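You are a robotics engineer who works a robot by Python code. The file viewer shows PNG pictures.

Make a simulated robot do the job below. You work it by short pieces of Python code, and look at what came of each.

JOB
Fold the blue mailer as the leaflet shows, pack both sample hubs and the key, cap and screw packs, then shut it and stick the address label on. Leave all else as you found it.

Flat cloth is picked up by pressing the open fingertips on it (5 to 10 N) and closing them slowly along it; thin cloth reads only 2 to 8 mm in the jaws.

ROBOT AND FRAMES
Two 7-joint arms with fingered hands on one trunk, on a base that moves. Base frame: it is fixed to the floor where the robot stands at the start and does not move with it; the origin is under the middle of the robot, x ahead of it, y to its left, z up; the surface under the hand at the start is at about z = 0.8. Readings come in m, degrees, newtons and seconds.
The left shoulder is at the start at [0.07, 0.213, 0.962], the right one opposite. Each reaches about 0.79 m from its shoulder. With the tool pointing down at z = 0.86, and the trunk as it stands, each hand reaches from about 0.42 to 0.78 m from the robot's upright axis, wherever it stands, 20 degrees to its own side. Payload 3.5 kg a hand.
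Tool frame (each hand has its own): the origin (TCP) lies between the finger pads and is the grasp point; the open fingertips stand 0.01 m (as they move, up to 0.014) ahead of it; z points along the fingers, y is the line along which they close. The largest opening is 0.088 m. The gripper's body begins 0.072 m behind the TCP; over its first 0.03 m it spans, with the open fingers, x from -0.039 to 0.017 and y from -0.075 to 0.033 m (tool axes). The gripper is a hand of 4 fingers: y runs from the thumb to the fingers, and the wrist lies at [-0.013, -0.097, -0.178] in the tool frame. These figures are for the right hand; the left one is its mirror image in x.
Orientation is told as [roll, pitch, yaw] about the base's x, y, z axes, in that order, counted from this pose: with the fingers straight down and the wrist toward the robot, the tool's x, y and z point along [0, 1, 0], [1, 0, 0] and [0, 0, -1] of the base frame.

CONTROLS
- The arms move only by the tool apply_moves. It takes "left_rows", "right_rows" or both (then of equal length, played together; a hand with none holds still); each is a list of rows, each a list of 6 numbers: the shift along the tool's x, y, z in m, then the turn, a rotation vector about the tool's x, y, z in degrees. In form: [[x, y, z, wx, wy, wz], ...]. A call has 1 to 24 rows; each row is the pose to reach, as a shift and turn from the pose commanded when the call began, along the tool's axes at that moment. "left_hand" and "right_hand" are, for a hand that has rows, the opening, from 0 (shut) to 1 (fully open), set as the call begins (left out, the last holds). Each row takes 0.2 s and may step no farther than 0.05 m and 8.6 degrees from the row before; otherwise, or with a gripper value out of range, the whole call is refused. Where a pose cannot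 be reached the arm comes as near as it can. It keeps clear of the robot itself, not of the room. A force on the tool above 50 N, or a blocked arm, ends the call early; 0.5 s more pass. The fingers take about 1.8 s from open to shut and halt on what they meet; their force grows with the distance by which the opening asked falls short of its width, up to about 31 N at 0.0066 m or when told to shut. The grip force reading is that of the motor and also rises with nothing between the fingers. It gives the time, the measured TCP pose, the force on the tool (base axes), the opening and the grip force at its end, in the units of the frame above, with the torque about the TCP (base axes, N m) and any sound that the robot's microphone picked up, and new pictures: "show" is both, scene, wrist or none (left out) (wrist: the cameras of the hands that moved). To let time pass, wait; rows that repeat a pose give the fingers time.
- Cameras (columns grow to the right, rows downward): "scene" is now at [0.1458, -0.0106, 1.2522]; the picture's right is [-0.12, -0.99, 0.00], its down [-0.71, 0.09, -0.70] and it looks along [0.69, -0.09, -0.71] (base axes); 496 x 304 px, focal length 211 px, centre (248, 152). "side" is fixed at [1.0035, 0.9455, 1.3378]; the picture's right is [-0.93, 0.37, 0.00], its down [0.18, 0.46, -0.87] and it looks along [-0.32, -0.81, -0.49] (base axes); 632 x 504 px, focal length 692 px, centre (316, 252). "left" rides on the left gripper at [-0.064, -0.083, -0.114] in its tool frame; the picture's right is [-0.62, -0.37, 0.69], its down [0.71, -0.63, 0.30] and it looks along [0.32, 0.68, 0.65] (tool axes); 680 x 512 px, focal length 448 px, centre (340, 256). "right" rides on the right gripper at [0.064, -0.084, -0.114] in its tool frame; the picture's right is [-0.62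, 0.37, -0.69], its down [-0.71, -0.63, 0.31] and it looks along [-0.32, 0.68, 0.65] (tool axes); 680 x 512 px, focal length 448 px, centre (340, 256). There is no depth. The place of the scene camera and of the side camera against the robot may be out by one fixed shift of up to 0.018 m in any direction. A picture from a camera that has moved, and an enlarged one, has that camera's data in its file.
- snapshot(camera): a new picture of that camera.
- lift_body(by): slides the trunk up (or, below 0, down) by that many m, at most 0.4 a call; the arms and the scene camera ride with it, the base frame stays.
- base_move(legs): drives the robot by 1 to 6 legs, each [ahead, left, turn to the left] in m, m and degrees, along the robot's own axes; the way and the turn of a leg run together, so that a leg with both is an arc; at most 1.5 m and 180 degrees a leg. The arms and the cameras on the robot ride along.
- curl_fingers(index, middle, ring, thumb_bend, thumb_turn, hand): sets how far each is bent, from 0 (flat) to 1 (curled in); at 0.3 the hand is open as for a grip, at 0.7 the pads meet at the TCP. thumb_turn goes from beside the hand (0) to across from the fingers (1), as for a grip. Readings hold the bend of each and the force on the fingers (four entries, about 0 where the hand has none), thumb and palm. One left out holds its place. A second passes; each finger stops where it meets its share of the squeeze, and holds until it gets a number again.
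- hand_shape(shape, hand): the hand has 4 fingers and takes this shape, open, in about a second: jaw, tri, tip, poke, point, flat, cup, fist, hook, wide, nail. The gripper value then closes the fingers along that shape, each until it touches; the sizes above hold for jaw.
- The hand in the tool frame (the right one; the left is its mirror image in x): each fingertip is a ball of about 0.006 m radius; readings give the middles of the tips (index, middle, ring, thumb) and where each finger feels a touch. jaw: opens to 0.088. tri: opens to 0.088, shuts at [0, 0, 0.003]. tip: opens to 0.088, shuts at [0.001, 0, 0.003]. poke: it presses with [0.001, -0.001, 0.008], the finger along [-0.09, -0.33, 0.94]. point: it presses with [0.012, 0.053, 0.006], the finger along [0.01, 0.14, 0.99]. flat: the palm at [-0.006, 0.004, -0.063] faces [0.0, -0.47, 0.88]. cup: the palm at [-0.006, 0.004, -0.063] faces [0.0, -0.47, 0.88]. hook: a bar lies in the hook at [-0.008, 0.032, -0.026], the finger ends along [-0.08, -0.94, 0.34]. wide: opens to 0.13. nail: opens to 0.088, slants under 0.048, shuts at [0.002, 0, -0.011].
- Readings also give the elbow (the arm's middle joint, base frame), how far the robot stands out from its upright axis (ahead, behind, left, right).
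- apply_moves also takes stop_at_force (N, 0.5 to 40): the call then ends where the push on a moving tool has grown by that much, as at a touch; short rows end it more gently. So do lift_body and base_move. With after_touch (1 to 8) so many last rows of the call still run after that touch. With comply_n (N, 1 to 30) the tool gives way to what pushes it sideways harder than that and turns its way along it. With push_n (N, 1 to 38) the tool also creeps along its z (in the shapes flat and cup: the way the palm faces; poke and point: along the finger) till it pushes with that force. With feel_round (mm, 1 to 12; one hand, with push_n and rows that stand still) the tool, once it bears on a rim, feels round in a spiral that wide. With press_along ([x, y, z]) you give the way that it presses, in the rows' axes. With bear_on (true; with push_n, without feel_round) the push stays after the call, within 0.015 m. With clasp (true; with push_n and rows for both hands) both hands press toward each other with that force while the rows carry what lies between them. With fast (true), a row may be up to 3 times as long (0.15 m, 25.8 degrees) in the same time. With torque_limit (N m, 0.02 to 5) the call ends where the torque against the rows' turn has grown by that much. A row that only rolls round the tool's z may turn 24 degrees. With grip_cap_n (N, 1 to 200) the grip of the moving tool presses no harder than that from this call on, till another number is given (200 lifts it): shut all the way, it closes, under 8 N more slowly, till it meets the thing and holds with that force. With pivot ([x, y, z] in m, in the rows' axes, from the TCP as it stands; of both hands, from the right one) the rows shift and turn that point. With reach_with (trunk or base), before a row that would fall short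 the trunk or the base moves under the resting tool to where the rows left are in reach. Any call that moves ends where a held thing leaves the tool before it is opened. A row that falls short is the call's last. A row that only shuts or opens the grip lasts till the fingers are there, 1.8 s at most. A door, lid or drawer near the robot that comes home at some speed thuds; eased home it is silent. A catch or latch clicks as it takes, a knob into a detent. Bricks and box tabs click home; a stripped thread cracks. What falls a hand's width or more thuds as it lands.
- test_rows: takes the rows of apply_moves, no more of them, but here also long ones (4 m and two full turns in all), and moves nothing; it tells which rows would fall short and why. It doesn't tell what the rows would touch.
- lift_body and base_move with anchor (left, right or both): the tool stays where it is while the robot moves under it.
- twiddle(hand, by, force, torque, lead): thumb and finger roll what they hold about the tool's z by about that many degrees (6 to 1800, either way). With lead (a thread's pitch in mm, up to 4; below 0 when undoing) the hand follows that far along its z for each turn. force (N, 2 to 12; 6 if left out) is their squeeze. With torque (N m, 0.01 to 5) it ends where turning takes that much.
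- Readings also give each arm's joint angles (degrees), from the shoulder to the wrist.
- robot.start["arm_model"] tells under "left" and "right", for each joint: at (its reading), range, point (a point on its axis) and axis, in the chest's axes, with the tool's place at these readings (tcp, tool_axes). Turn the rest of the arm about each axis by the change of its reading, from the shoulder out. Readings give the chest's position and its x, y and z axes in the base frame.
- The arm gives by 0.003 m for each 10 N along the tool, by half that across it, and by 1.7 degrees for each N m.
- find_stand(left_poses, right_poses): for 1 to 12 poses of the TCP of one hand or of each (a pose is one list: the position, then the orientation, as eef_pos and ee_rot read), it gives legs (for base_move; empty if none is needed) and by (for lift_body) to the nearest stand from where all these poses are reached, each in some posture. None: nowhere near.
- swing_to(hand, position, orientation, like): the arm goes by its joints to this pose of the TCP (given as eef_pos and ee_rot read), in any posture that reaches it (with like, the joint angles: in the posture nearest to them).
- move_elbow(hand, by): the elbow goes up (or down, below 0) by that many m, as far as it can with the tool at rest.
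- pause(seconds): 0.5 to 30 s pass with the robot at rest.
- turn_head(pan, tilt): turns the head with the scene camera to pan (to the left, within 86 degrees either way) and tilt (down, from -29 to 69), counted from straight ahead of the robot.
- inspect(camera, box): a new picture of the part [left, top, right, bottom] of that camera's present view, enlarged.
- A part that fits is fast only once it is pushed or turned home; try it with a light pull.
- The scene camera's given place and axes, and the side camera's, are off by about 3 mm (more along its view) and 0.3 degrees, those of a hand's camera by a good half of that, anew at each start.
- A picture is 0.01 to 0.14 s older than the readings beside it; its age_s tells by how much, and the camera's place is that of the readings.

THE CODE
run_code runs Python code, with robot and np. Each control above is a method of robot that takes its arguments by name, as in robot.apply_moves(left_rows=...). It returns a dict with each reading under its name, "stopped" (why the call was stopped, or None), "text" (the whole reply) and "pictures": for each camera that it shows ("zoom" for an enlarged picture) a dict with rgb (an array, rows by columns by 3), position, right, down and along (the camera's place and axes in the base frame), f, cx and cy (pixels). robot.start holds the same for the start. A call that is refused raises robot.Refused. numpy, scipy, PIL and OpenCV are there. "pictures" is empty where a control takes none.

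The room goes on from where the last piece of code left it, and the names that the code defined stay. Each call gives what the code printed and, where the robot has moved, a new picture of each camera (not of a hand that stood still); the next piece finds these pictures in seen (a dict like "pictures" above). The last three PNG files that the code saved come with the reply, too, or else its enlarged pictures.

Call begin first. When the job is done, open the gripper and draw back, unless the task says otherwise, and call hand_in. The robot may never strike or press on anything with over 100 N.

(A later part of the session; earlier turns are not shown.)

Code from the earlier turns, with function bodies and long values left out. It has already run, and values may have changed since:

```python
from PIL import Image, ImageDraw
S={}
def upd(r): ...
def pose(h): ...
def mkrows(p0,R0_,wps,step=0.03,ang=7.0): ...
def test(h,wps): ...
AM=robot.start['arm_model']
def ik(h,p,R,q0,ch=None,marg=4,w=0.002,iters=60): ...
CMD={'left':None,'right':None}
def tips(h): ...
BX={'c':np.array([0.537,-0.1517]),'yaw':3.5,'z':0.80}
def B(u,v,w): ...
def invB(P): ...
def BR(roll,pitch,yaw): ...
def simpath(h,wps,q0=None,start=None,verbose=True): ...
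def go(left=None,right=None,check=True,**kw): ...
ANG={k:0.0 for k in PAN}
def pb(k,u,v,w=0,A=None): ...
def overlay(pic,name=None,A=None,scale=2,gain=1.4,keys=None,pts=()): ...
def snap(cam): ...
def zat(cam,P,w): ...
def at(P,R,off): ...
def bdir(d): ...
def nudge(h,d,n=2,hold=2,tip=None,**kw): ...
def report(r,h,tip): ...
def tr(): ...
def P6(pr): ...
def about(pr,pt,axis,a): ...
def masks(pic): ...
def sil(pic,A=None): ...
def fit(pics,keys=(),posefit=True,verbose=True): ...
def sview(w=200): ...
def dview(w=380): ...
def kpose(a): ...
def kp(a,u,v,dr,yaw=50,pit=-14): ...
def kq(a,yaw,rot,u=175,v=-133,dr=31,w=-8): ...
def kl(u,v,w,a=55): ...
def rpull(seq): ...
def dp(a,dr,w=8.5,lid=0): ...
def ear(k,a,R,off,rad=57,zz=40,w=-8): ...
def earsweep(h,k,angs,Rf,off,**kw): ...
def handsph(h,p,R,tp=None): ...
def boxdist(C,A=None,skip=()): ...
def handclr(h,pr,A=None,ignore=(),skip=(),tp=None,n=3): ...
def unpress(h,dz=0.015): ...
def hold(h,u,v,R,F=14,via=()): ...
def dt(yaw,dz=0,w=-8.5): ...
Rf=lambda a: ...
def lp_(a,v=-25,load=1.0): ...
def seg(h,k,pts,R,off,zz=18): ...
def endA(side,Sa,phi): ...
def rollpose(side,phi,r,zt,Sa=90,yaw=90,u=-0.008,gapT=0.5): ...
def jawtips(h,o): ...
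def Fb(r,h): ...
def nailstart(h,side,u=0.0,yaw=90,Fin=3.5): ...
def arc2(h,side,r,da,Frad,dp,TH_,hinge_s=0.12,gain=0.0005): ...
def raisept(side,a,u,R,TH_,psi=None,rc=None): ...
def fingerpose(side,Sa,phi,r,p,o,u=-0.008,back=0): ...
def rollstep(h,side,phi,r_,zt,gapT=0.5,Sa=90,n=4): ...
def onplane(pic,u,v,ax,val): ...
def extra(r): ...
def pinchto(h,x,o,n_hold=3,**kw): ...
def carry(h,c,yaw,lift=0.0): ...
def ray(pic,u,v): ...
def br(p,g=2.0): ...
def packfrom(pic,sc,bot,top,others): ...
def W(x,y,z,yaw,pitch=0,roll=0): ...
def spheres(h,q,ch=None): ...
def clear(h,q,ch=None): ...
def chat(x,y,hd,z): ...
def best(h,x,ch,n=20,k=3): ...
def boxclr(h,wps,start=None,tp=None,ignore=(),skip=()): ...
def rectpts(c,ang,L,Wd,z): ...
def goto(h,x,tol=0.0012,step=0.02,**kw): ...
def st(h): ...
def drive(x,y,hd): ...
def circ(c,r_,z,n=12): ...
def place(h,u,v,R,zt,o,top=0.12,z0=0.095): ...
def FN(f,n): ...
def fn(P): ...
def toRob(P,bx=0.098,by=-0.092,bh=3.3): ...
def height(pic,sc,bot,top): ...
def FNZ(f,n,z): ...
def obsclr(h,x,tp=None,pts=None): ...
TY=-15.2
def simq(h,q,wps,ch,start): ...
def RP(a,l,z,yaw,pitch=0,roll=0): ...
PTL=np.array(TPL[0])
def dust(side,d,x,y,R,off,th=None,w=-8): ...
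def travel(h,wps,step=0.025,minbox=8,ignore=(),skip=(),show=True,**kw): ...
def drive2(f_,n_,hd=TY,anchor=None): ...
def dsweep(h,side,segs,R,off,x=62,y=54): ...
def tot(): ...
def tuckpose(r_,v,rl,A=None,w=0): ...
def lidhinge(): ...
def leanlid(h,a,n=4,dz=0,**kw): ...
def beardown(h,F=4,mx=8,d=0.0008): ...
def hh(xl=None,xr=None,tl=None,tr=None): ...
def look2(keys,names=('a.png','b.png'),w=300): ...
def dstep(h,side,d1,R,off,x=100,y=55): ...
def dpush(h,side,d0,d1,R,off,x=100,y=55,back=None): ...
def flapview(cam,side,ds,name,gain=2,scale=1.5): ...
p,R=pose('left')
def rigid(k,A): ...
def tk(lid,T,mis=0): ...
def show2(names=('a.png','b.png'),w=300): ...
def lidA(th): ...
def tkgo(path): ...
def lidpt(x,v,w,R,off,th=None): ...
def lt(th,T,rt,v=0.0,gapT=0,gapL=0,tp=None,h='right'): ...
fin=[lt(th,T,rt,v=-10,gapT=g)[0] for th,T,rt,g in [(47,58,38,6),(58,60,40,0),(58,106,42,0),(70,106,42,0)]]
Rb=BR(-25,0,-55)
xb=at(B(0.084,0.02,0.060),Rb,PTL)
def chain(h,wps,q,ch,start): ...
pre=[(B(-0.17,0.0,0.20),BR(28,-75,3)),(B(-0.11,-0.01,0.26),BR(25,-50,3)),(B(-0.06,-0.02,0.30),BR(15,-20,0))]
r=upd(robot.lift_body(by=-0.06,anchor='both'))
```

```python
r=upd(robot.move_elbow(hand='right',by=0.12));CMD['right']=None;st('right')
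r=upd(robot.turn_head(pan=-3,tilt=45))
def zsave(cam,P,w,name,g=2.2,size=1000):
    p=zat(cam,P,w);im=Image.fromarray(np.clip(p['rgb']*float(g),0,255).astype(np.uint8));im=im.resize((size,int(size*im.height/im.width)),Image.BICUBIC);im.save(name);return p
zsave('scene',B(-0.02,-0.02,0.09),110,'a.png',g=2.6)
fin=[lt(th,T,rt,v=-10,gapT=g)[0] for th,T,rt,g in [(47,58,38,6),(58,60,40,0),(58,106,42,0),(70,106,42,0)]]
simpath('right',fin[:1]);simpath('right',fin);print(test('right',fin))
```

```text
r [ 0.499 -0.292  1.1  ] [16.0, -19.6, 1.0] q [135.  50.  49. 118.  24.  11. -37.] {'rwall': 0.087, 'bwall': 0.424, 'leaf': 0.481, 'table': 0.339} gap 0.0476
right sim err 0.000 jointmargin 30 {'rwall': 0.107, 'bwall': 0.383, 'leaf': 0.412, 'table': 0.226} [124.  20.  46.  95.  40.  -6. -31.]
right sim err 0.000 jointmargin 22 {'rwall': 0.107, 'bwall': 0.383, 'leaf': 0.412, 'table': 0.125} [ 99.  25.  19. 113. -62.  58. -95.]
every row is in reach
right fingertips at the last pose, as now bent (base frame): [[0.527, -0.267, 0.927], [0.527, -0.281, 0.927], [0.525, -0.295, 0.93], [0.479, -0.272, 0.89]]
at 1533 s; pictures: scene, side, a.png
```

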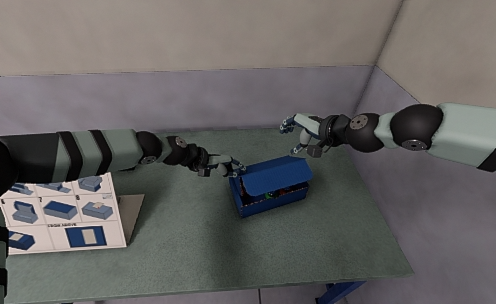

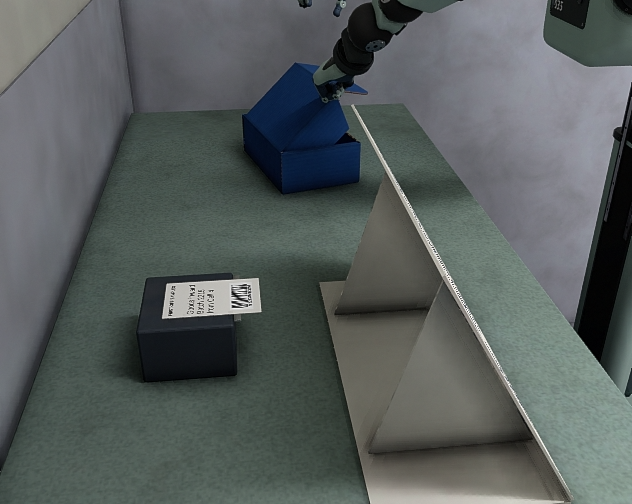

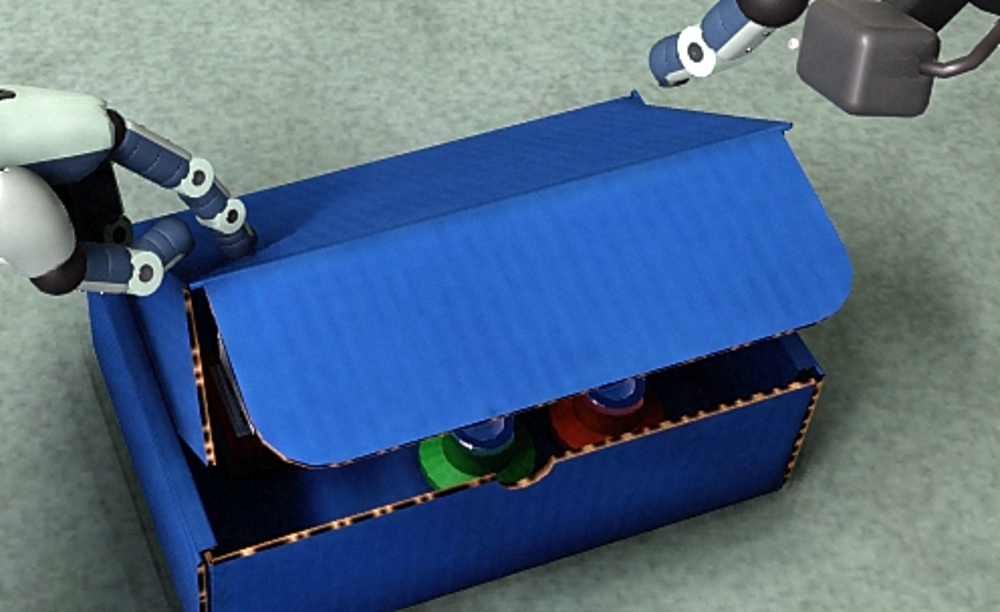

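```python
xv=(B(0.0,-0.165,0.215),BR(15,0,50))
w=[(B(-0.02,-0.12,0.29),BR(15,-5,30)),xv];simpath('right',w);print(boxclr('right',w))
travel('right',w)
p=snap('right');overlay(p,'b.png',scale=1.3,gain=2.2);Image.fromarray(np.clip(p['rgb']*2.2,0,255).astype(np.uint8)).resize((1020,768),Image.BICUBIC).save('a.png')
```

```text
right sim err 0.010 jointmargin 9 {'rwall': 0.087, 'bwall': 0.297, 'leaf': 0.498, 'table': 0.256} [ 95.  18.  38.  11.  -0. -89. -74.]
(56, 'lid', 't0')
right sim err 0.010 jointmargin 9 {'rwall': 0.158, 'bwall': 0.297, 'leaf': 0.569, 'table': 0.256} [ 95.  18.  38.  11.  -0. -89. -74.]
Traceback (most recent call last):
  File "code218", line 3, in <module>
    travel('right',w)
    ~~~~~~^^^^^^^^^^^
  File "code180", line 6, in travel
    r=go(**{h:[x]},quiet=True,meas=True,step=step,**kw)
  File "code18", line 35, in go
    simpath(h,w);raise RuntimeError('clearance/reach '+h)
                 ^^^^^^^^^^^^^^^^^^^^^^^^^^^^^^^^^^^^^^^^
RuntimeError: clearance/reach right
at 1535 s; pictures: scene, right, side
```

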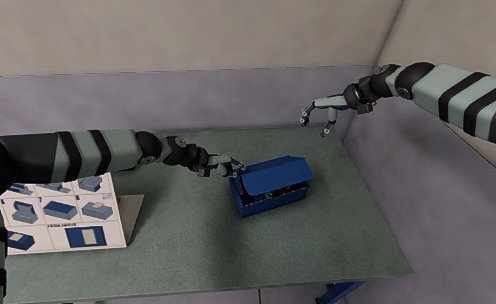

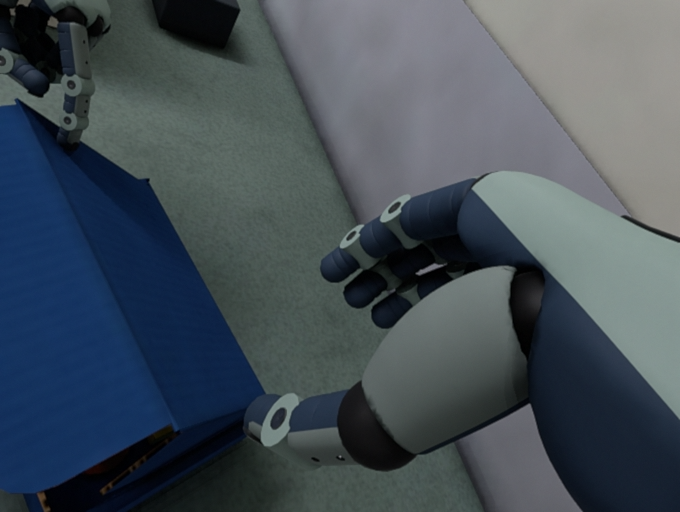

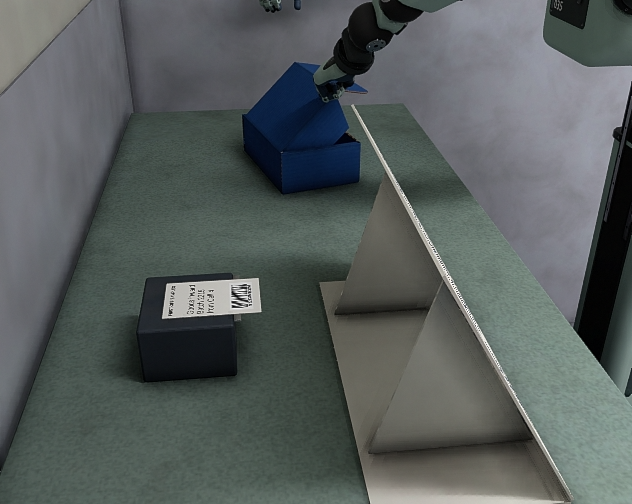

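```python
xv=(B(-0.045,-0.165,0.24),BR(15,0,42))
simpath('right',[xv]);print(boxclr('right',[xv]))
travel('right',[xv])
p=snap('right');overlay(p,'b.png',scale=1.3,gain=2.2);Image.fromarray(np.clip(p['rgb']*2.2,0,255).astype(np.uint8)).resize((1020,768),Image.BICUBIC).save('a.png')
```

```text
right sim err 0.000 jointmargin 47 {'rwall': 0.141, 'bwall': 0.333, 'leaf': 0.573, 'table': 0.28} [116.  33.  34.  54.  12. -68. -78.]
(58, 'lid', 't0')
r [ 0.511 -0.431  1.04 ] [15.7, 0.3, 41.6] q [119.  34.  34.  57.  13. -65. -76.] {'rwall': 0.149, 'bwall': 0.337, 'leaf': 0.601, 'table': 0.28} gap 0.0476
at 1536 s; pictures: scene, right, side, b.png, a.png
```

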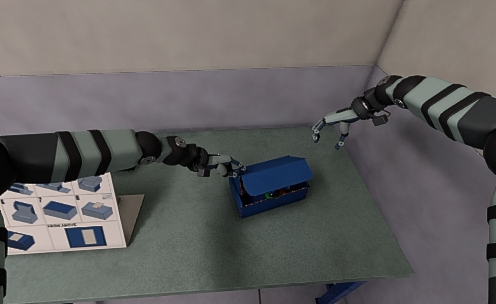

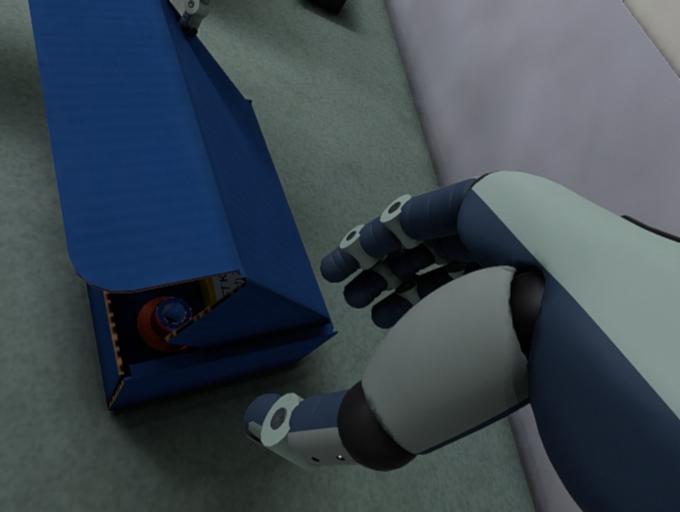

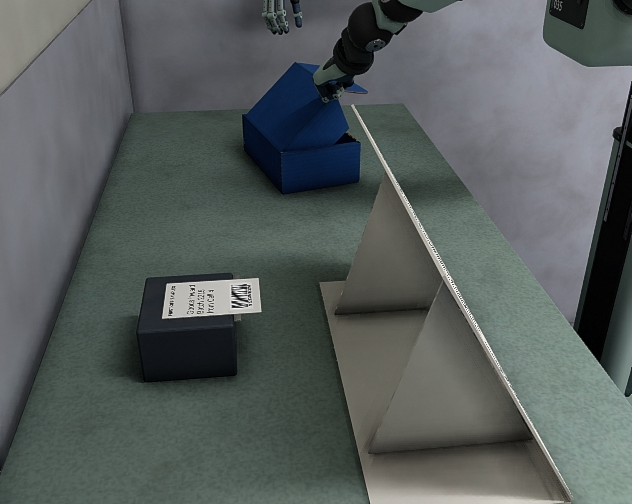

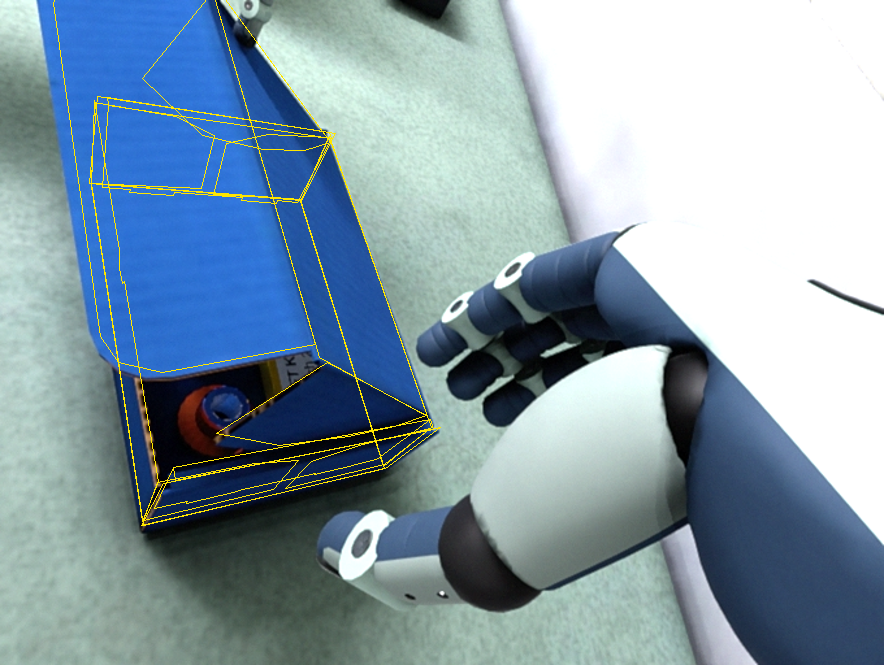

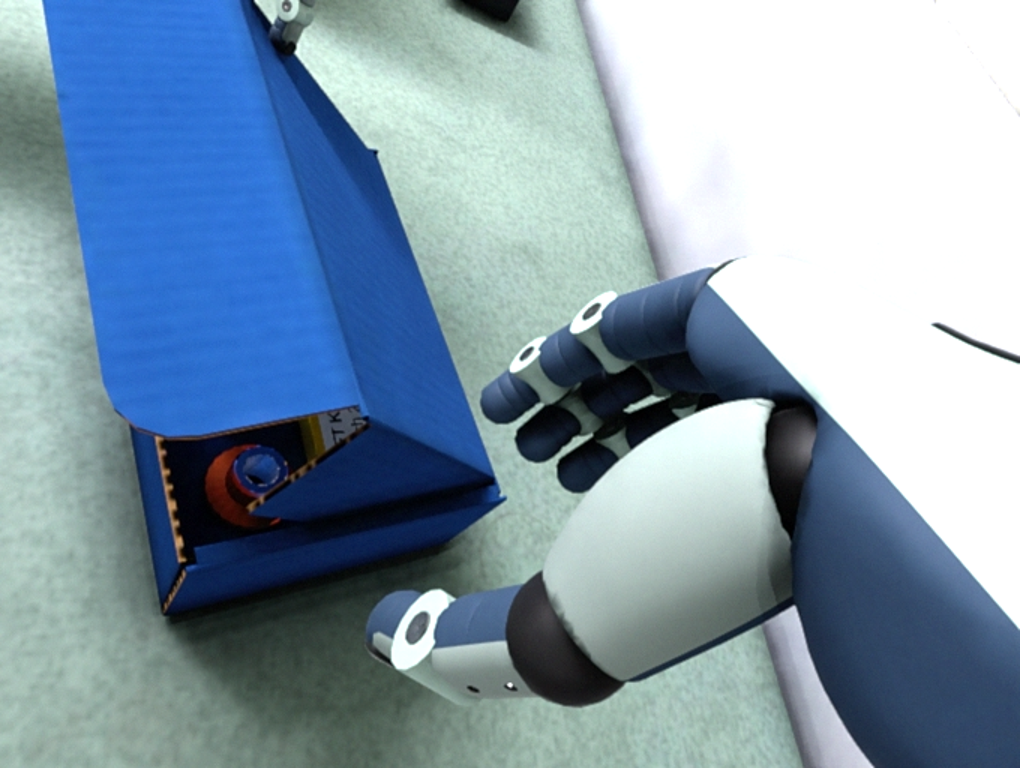

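```python
BX['c']=BX['c']+bdir([0,-0.002,0])[:2]
VV=-5
xs=lt(47,58,38,v=VV,gapT=8,gapL=8)[0]
w=[(B(-0.04,-0.07,0.26),BR(8,3,15)),(xs[0]+[0,0,0.03],xs[1]),xs]
print(boxclr('right',w));travel('right',w,minbox=3)
for th in (49,52,56):
    r=goto('right',lt(th,58,38,v=VV,gapT=5)[0]);print(th,end=' ');report(r,'right',None);print('    left',S['left_finger forces'])
ANG['lid']=lidA(56)
look2(['K','lid']);overlay(snap('left'),'c.png',scale=1.3,gain=2.2)
```

```text
(9, 'T', 't3')
r [ 0.513 -0.273  0.991] [0.2, 1.3, -0.4] q [128.  22.  43. 104.  36.   5. -25.] {'rwall': 0.209, 'bwall': 0.394, 'leaf': 0.414, 'table': 0.237} gap 0.0476
49 r tip [-20.2   4.5 171.4 -80.2  -4.1 178.8] F [ 1.1 -0.2  0.2] [0.0, 0.0, 0.0, 0.0, 0.0, 0.0] 
    left [1.0, 0.0, 0.1, 0.1, 0.0, 0.0]
52 r tip [-24.7   4.6 167.1 -84.9  -3.9 172.1] F [1.1 0.  1.7] [0.2, 1.1, 0.0, 0.0, 0.0, 0.0] 
    left [0.0, 0.0, 0.1, 0.1, 0.0, 0.0]
56 r tip [-28.8   6.3 161.  -89.1  -2.8 162. ] F [ 0.5 -0.8  1.1] [0.1, 1.2, 0.0, 0.0, 0.1, 0.0] 
    left [0.1, 0.0, 0.0, 0.1, 0.0, 0.1]
fit c [ 0.559 -0.268] yaw -0.61 {'K': 93.5, 'lid': 51.0} cost 1266
at 1545 s; pictures: scene, right, left, side, a.png, b.png, c.png
```

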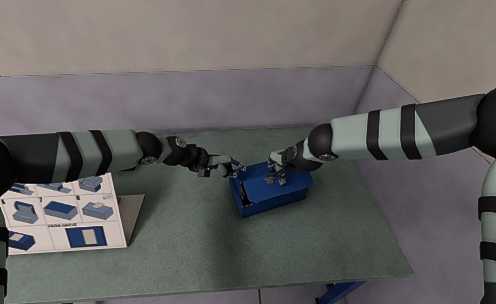

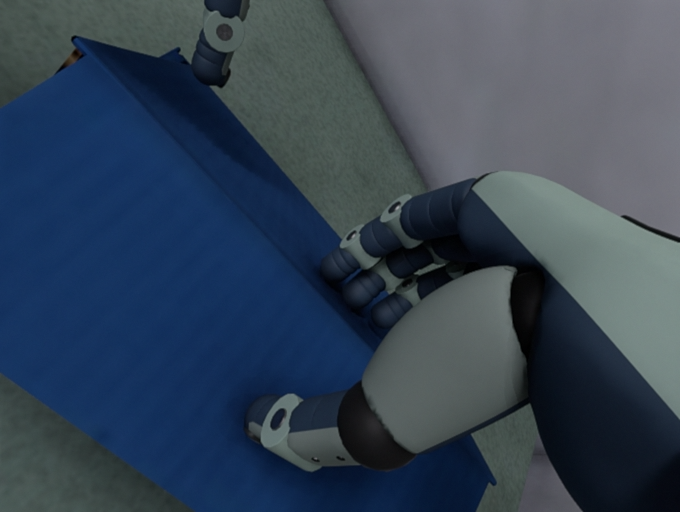

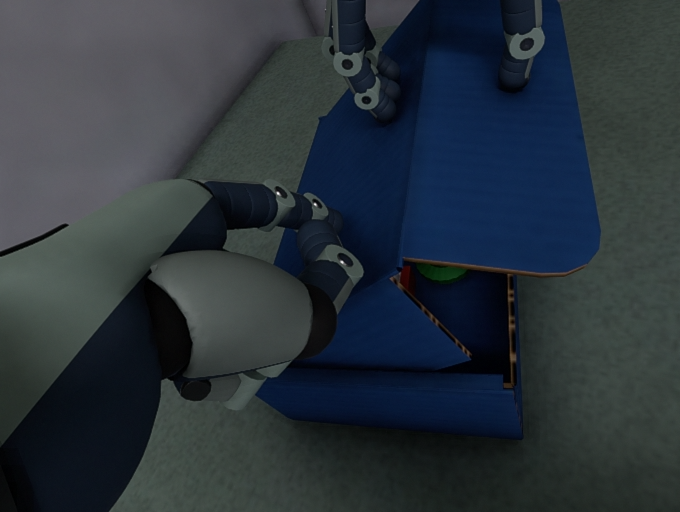

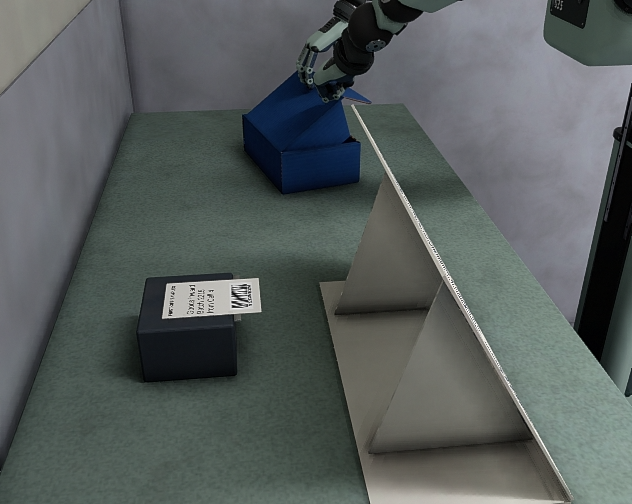

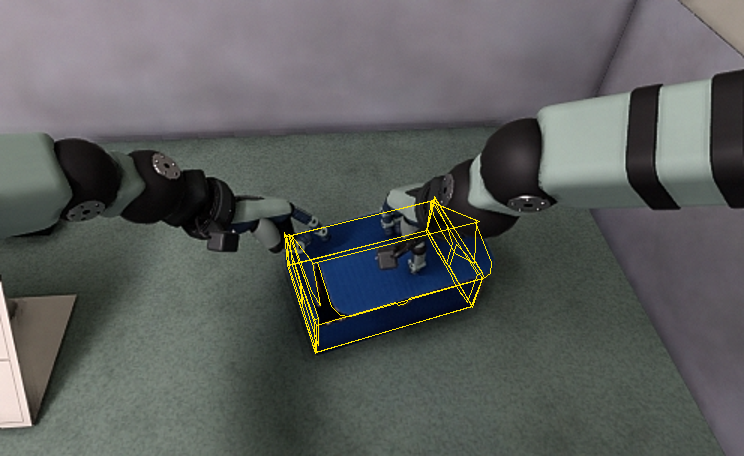

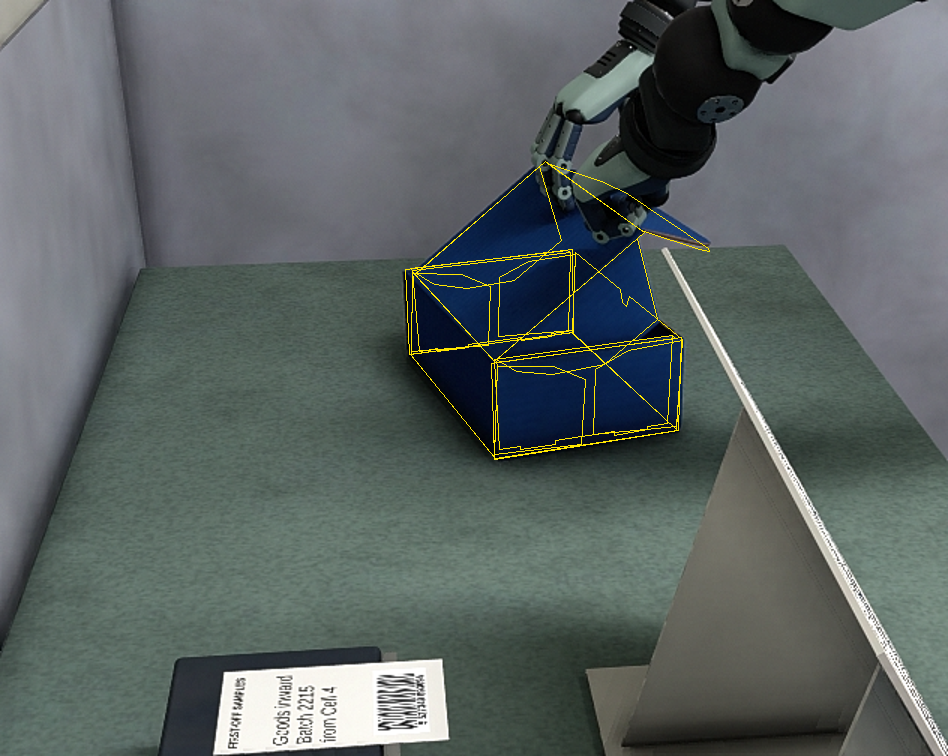

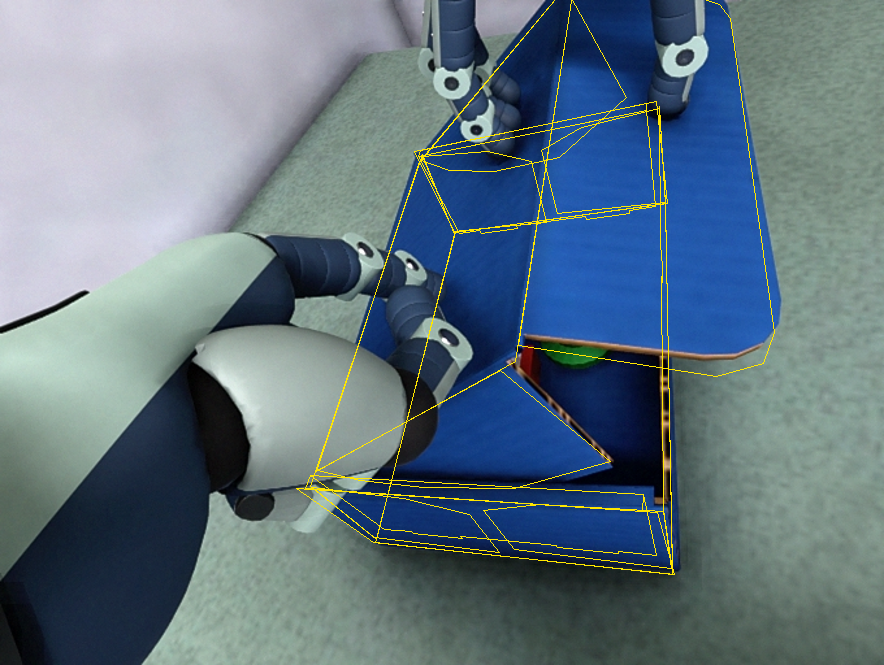

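```python
res=[]
q0=np.array(S['left_joint angles'],float)
for rl in (-10,-25,-40):
  for pt in (-20,-5,10):
    for yw in (-60,-75,-90,-105):
        R=BR(rl,pt,yw);x=at(B(0.0835,0.015,0.058),R,PTL)
        c=handclr('left',x,ignore=('t0',),n=1)[0]
        q,e,an=ik('left',x[0],x[1],q0.copy(),marg=1);cl=clear('left',q)
        if e<0.002: res.append((c,rl,pt,yw,round(cl['leaf'],3),hh(xl=x)[0],np.round(q)))
res.sort(key=lambda t:-t[0][0])
for t in res[:14]: print(t)
```

```text
((-6, 'K', 't3'), -10, -20, -75, np.float64(0.138), 121, array([ 72.,   0.,  54.,  15., -11., -46., -71.]))
((-6, 'lid', 'th'), -10, -5, -60, np.float64(0.171), 96, array([ 91.,   5.,  43.,  50.,   5., -21., -54.]))
((-6, 'K', 't3'), -10, -5, -75, np.float64(0.175), 116, array([ 78.,  -6.,  42.,  11.,  -0., -52., -64.]))
((-6, 'lid', 'th'), -10, 10, -60, np.float64(0.226), 66, array([ 87., -10.,  33.,  22.,  15., -46., -48.]))
((-8, 'lid', 'th'), -25, -5, -60, np.float64(0.156), 117, array([ 79.,   0.,  48.,  23.,  -0., -46., -49.]))
((-9, 'lid', 'th'), -10, -20, -60, np.float64(0.134), 109, array([ 84.,  12.,  46.,  55., -11., -10., -62.]))
((-11, 'lid', 'th'), -25, -20, -60, np.float64(0.124), 127, array([ 73.,   6.,  55.,  28., -14., -37., -56.]))
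at 1545 s; pictures: none, as the robot has not moved
```

```python
for f_,n_,hd in [(0.04,-0.01,-30),(0.06,0.0,-35)]:
    ch=chat(*FN(f_,n_),hd,S['chest position'][2]);print(f_,n_,hd)
    res=[]
    for rl in (0,-10,-20):
      for pt in (-15,0,10):
        for yw in (-80,-95,-110):
            R=BR(rl,pt,yw);x=at(B(0.0835,0.015,0.062),R,PTL)
            c=handclr('left',x,ignore=('t0',),n=1)[0]
            q,e,an=ik('left',x[0],x[1],q0.copy(),ch,marg=1);cl=clear('left',q,ch)
            if e<0.002: res.append((c,rl,pt,yw,round(float(cl['leaf']),3),np.round(q)))
    res.sort(key=lambda t:-t[0][0])
    for t in res[:7]: print('  ',t)
    fin=[lt(th,T,rt,v=10,gapT=g)[0] for th,T,rt,g in [(56,58,38,6),(58,60,40,0),(58,106,42,0),(70,106,42,0)]]
    print('  R',chain('right',fin,np.array(S['right_joint angles']),ch,pose('right')))
print(S['stands out'] if 'stands out' in S else [k for k in S if 'stands' in k])
```

```text
0.04 -0.01 -30
   ((4, 'K', 'f0'), 0, -15, -110, 0.151, array([  74.,   13.,   56.,   11.,   -1.,  -71., -101.]))
   ((3, 'K', 'f0'), 0, 0, -110, 0.164, array([ 88.,  14.,  34.,  32.,  -6., -58., -87.]))
   ((3, 'K', 'th'), -10, 10, -95, 0.193, array([ 93.,  10.,  30.,  36.,   5., -57., -72.]))
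   ((2, 'K', 'f0'), 0, 10, -110, 0.199, array([ 93.,   9.,  27.,  34.,   1., -57., -86.]))
   ((1, 'K', 'th'), -10, 0, -95, 0.155, array([ 91.,  17.,  36.,  40.,  -2., -52., -74.]))
   ((0, 'K', 'th'), 0, 10, -95, 0.197, array([101.,  14.,  29.,  54.,   7., -39., -77.]))
   ((0, 'K', 'th'), -10, -15, -95, 0.112, array([ 81.,  23.,  46.,  37., -15., -53., -76.]))
  R (np.float64(0.0), 24, {'rwall': 0.19, 'leaf': 0.407, 'table': 0.127}, array([122.,   6.,  50., 100.,  32.,   7., -27.]), array([104.,   1.,  18., 109., -47.,  62., -72.]))
0.06 0.0 -35
   ((8, 'K', 'f0'), -10, -15, -110, 0.138, array([ 74.,  20.,  53.,  17., -12., -74., -86.]))
   ((6, 'K', 'f0'), -10, 0, -110, 0.158, array([ 89.,  20.,  35.,  35.,  -5., -63., -83.]))
   ((5, 'K', 'f0'), -10, 10, -110, 0.193, array([ 94.,  14.,  27.,  37.,   2., -62., -82.]))
   ((5, 'K', 'th'), -20, 10, -95, 0.177, array([ 94.,  18.,  32.,  41.,   5., -61., -68.]))
   ((4, 'K', 'f0'), 0, -15, -110, 0.102, array([ 86.,  31.,  41.,  48., -19., -50., -88.]))
   ((4, 'K', 'th'), -20, 0, -95, 0.14, array([ 90.,  24.,  38.,  44.,  -2., -58., -70.]))
   ((3, 'K', 'f0'), 0, 0, -110, 0.153, array([ 98.,  25.,  30.,  56.,  -5., -45., -89.]))
  R (np.float64(0.0), 23, {'rwall': 0.189, 'leaf': 0.407, 'table': 0.127}, array([122.,   4.,  51., 101.,  31.,   7., -29.]), array([103.,   0.,  21., 109., -50.,  60., -77.]))
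[0.604, 0.265, 0.411, 0.38]
at 1545 s; pictures: none, as the robot has not moved
```

```python
travel('left',[(pose('left')[0]+bdir([0.01,0.03,0.04]),pose('left')[1])],minbox=-3)
t0=invB(tips('right'))
r=drive2(0.05,-0.01,-30,'both');print(np.round((invB(tips('right'))-t0)*1000,1)[[1,3]],S['right_finger forces']);st('left');st('right')
r=upd(robot.turn_head(pan=10,tilt=48))
Rb=BR(-10,10,-95)
w=[at(B(0.095,0.07,0.16),Rb,PTL),at(B(0.098,0.02,0.11),Rb,PTL),at(B(0.096,0.015,0.062),Rb,PTL)]
simpath('left',w);print(boxclr('left',w),[hh(xl=x)[0] for x in w])
look2(['K','lid']);
```

```text
l [ 0.53  -0.107  1.003] [-25.1, -0.1, -55.0] q [120.  32.  45.  96.  12. -23. -43.] {'rwall': 0.615, 'bwall': 0.402, 'leaf': 0.169, 'table': 0.239} gap 0.0
[0.0402, -0.0259, -29.4] [0.0478, -0.0256, 1.185] [] None
[[ 0.3  1.   0.4]
 [ 1.7  1.2 -1. ]] [0.0, 1.0, 0.0, 0.0, 0.0, 0.1]
l [ 0.531 -0.104  1.004] [-25.0, 0.0, -54.7] q [136.  58.  34. 119.  22. -11. -45.] {'rwall': 0.619, 'bwall': 0.403, 'leaf': 0.164, 'table': 0.239} gap 0.0
r [ 0.503 -0.268  0.963] [0.1, 0.2, 0.0] q [122.   9.  50. 103.  33.  10. -26.] {'rwall': 0.213, 'bwall': 0.41, 'leaf': 0.413, 'table': 0.209} gap 0.0481
left sim err 0.000 jointmargin 29 {'rwall': 0.528, 'bwall': 0.236, 'leaf': 0.163, 'table': 0.11} [ 91.   9.  32.  31.   9. -59. -76.]
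(12, 'K', 't0') [123, 117, 126]
fit c [ 0.5586 -0.2681] yaw -0.40 {'K': 93.5, 'lid': 50.2} cost 986
at 1552 s; pictures: scene, left, side, a.png, b.png
```

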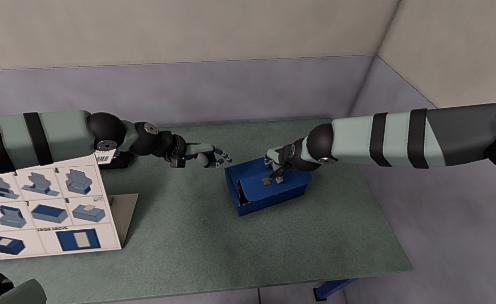

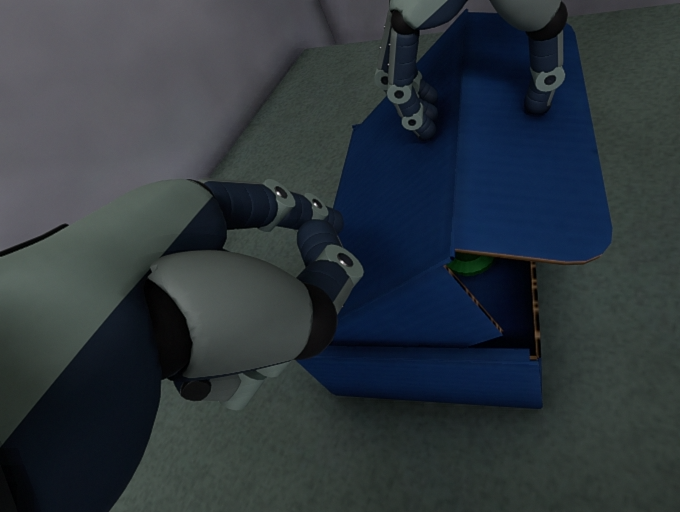

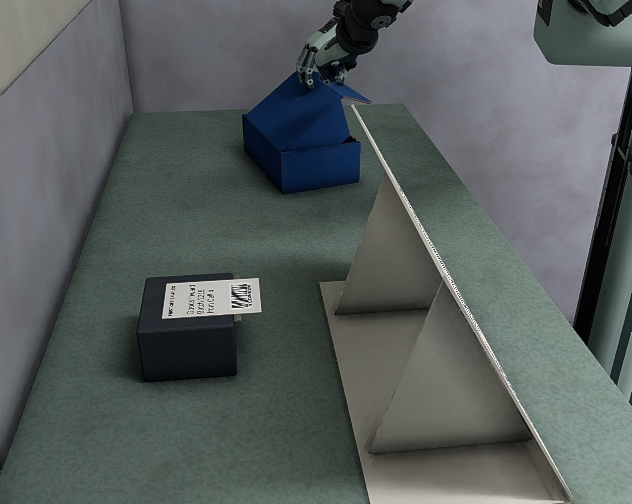

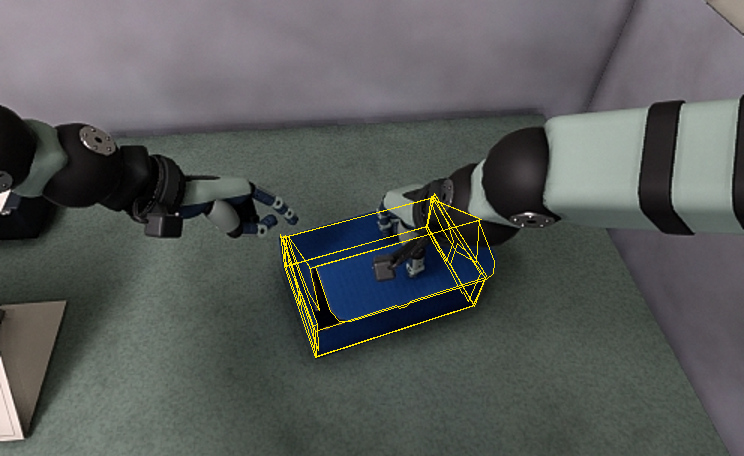

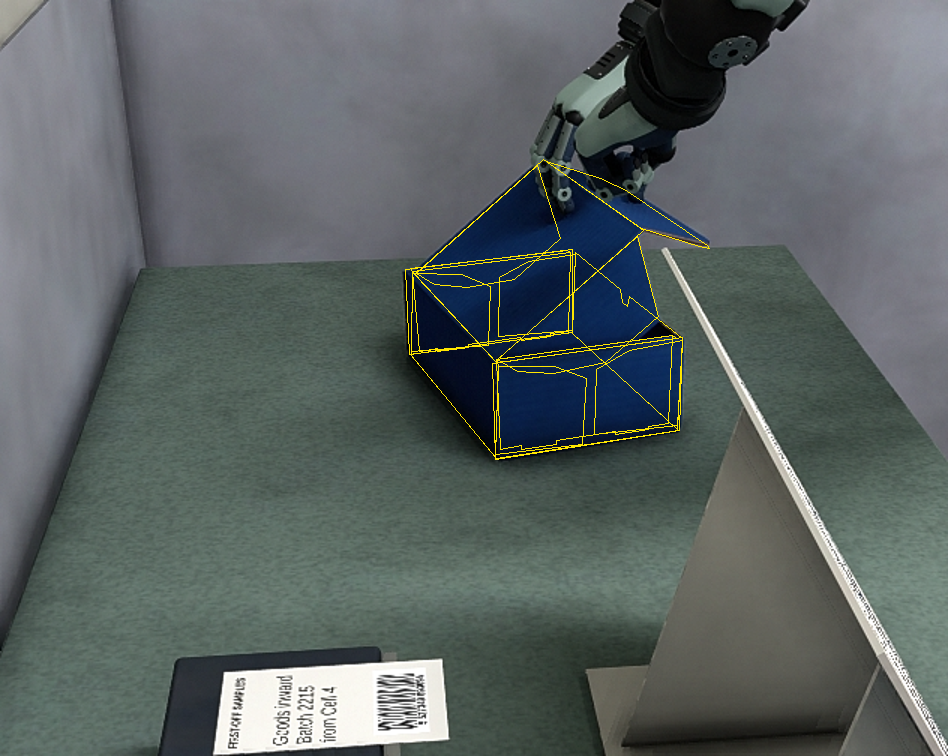

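```python
w=[at(B(0.095,0.07,0.16),Rb,PTL),at(B(0.098,0.015,0.11),Rb,PTL),at(B(0.096,0.005,0.056),Rb,PTL)]
travel('left',w,minbox=5)
r=goto('left',at(B(0.087,0.005,0.056),Rb,PTL));report(r,'left',0)
for i in range(6):
    r=nudge('left',[-0.001,0,0],n=1,hold=2,tip=0)
    if max(S['left_finger forces'])>0.45: break
look2(['K','lid']);overlay(snap('left'),'c.png',scale=1.3,gain=2.2)
```

```text
l [ 0.668 -0.212  0.862] [-9.9, 10.3, -95.5] q [ 87.   6.  30.  24.   5. -64. -74.] {'rwall': 0.516, 'bwall': 0.235, 'leaf': 0.2, 'table': 0.104} gap 0.0
l tip [86.4  6.4 56.4] F [0.9 0.8 0.4] [0.1, 0.0, 0.0, 0.0, 0.1, 0.1] 
l tip [86.3  6.4 56. ] F [0.1 0.7 0.2] [0.1, 0.1, 0.0, 0.0, 0.0, 0.0] 
l tip [85.9  7.7 54.4] F [ 0.2  0.3 -0. ] [0.0, 0.1, 0.0, 0.0, 0.0, 0.0] 
l tip [84.9  5.6 55. ] F [-0.1 -0.5 -0. ] [0.0, 0.0, 0.0, 0.0, 0.0, 0.0] 
l tip [85.1  5.8 55.1] F [ 0.5 -0.1  0. ] [0.0, 0.0, 0.0, 0.0, 0.1, 0.0] 
l tip [84.2  7.5 57.3] F [ 0.1 -0.2 -0.2] [0.1, 0.0, 0.0, 0.0, 0.1, 0.1] 
l tip [84.5  6.8 55.8] F [ 0.9 -0.3  0.4] [1.1, 0.1, 0.1, 0.0, 0.0, 0.0] 
fit c [ 0.5595 -0.2683] yaw -0.69 {'K': 94.4, 'lid': 49.3} cost 1612
at 1563 s; pictures: scene, left, side, a.png, b.png, c.png
```

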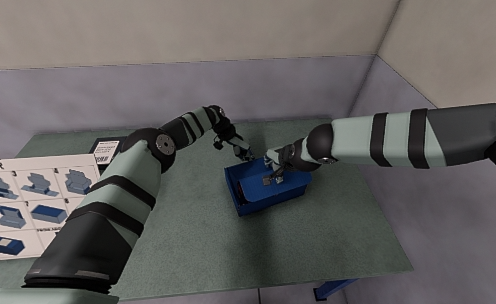

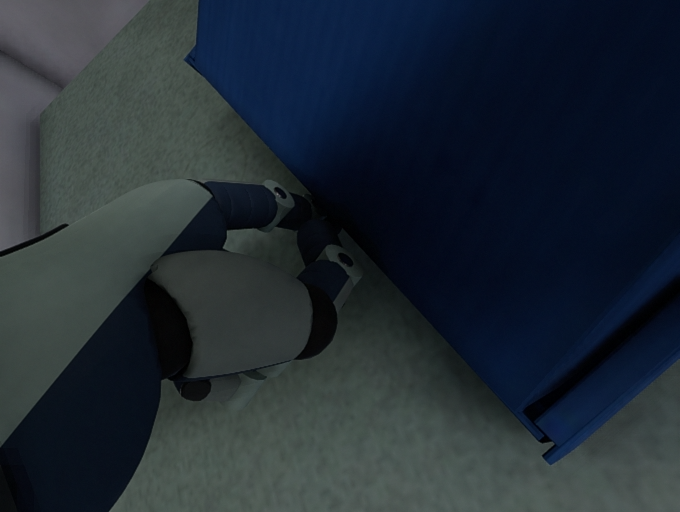

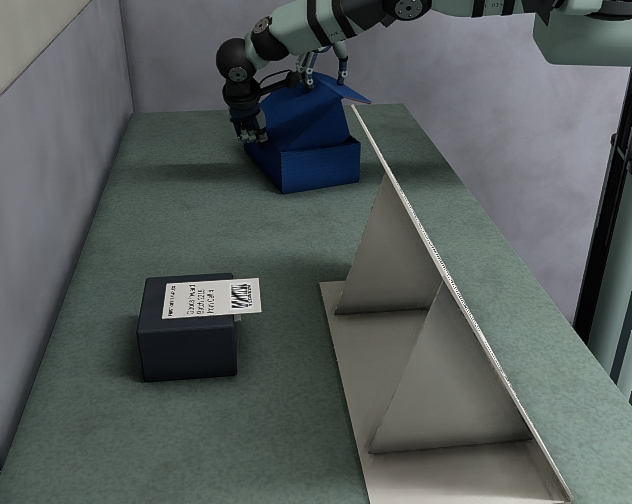

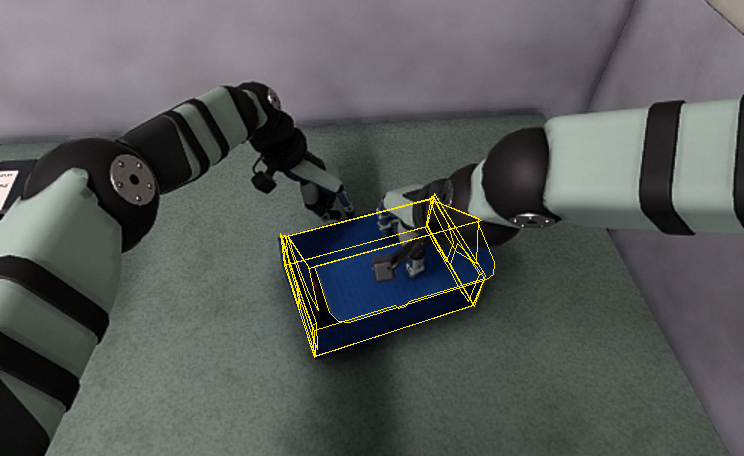

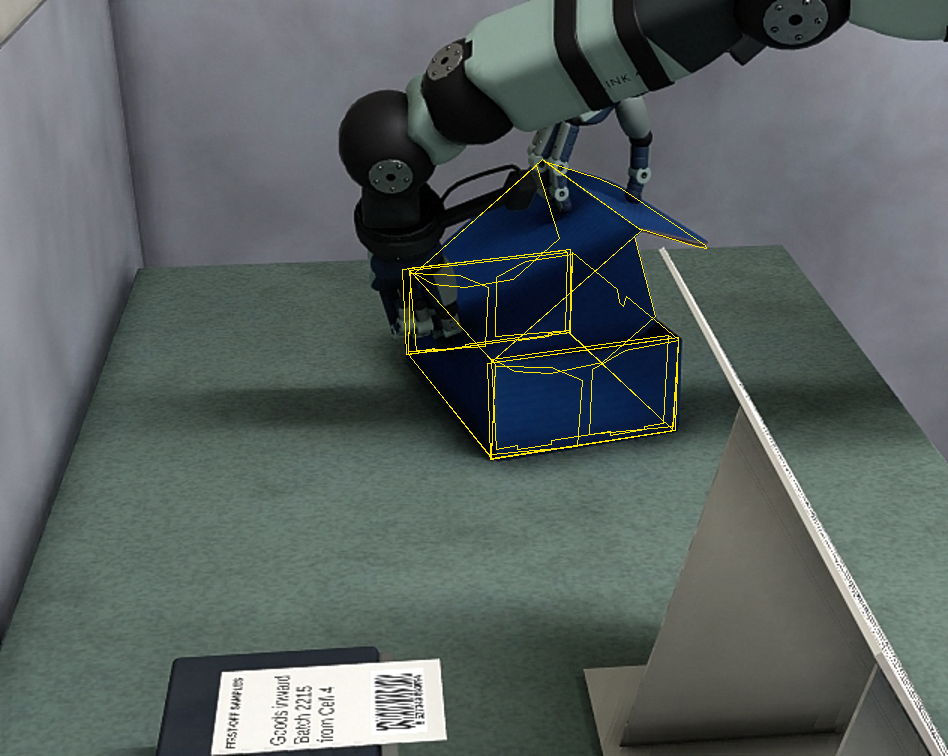

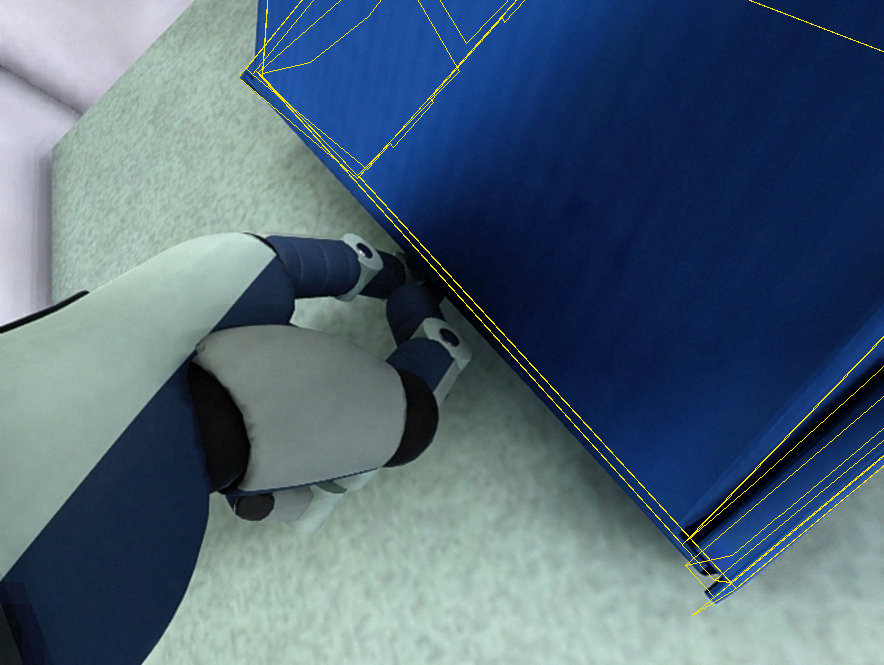

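```python
BX['c']=np.array([0.5592,-0.268]);BX['yaw']=-0.5;ANG['K']=91.3
def est():
    t=invB(tips('right'))*1000;H=lidhinge()*1000
    d=t[1][[0,2]]-H[[0,2]];L=np.linalg.norm(d);th=np.degrees(np.arctan2(-d[0],d[1])+np.arcsin(7.5/L))
    G=pb('T',302.4,0,0,{'lid':lidA(th)})*1000;e=t[3][[0,2]]-G[[0,2]];L2=np.linalg.norm(e);a=np.degrees(np.arctan2(-e[0],e[1]))%360+np.degrees(np.arcsin(8/L2))
    tip=pb('T',373,0,0,{'lid':lidA(th),'T':a-th})*1000
    return 'theta %.1f xf %.0f T %.1f rt %.0f tip(u,z) %.1f %.1f'%(th,L,a-th,L2,tip[0],tip[2]),th,a-th
print(est()[0])
def ltgo(seq,v=0):
    w=[lt(th,T,rt,v=v)[0] for th,T,rt in seq]
    r=go(right=w,hold=3,quiet=True,meas=True,step=0.005,ang=3);s,th,T=est();ANG['lid']=lidA(th);ANG['T']=T
    print(seq[-1],s,'F',np.round(Fb(r,'right'),1),S['right_finger forces'],'L',S['left_finger forces'][0],np.round(invB(tips('left'))[0]*1000,1),extra(r));return r
ltgo([(56,58,39),(57,66,40)]);ltgo([(57,72,41),(57,80,41)]);ltgo([(57,86,41),(57,93,41)])
def show3():
    p1=zat('scene',B(-0.02,0,0.08),130);p2=zat('side',B(-0.03,0.08,0.09),170)
    overlay(p1,'a.png',scale=1.8,gain=2.2,keys=['T','lid','F','K']);overlay(p2,'b.png',scale=1.5,gain=2.2,keys=['T','lid','F','K']);return p1,p2
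show3();
```

```text
theta 55.7 xf 129 T 52.4 rt 39 tip(u,z) -115.4 142.7
(57, 66, 40) theta 56.9 xf 130 T 66.3 rt 43 tip(u,z) -109.4 123.4 F [-0.4 -0.8  1.2] [0.0, 0.1, 0.1, 0.0, 1.3, 0.0] L 2.3 [82.7  6.6 56.3] []
(57, 80, 41) theta 56.8 xf 127 T 77.2 rt 43 tip(u,z) -101.2 112.9 F [-1.7  0.2  1.4] [0.0, 0.0, 0.0, 0.1, 2.4, 0.0] L 2.6 [83.1  6.9 56. ] []
(57, 93, 41) theta 56.3 xf 120 T 93.6 rt 42 tip(u,z) -85.4 101.7 F [-3.4  1.1  2.2] [0.0, 0.0, 0.1, 0.0, 3.8, 0.0] L 2.8 [83.   7.2 56.2] []
at 1568 s; pictures: scene, right, side, a.png, b.png
```

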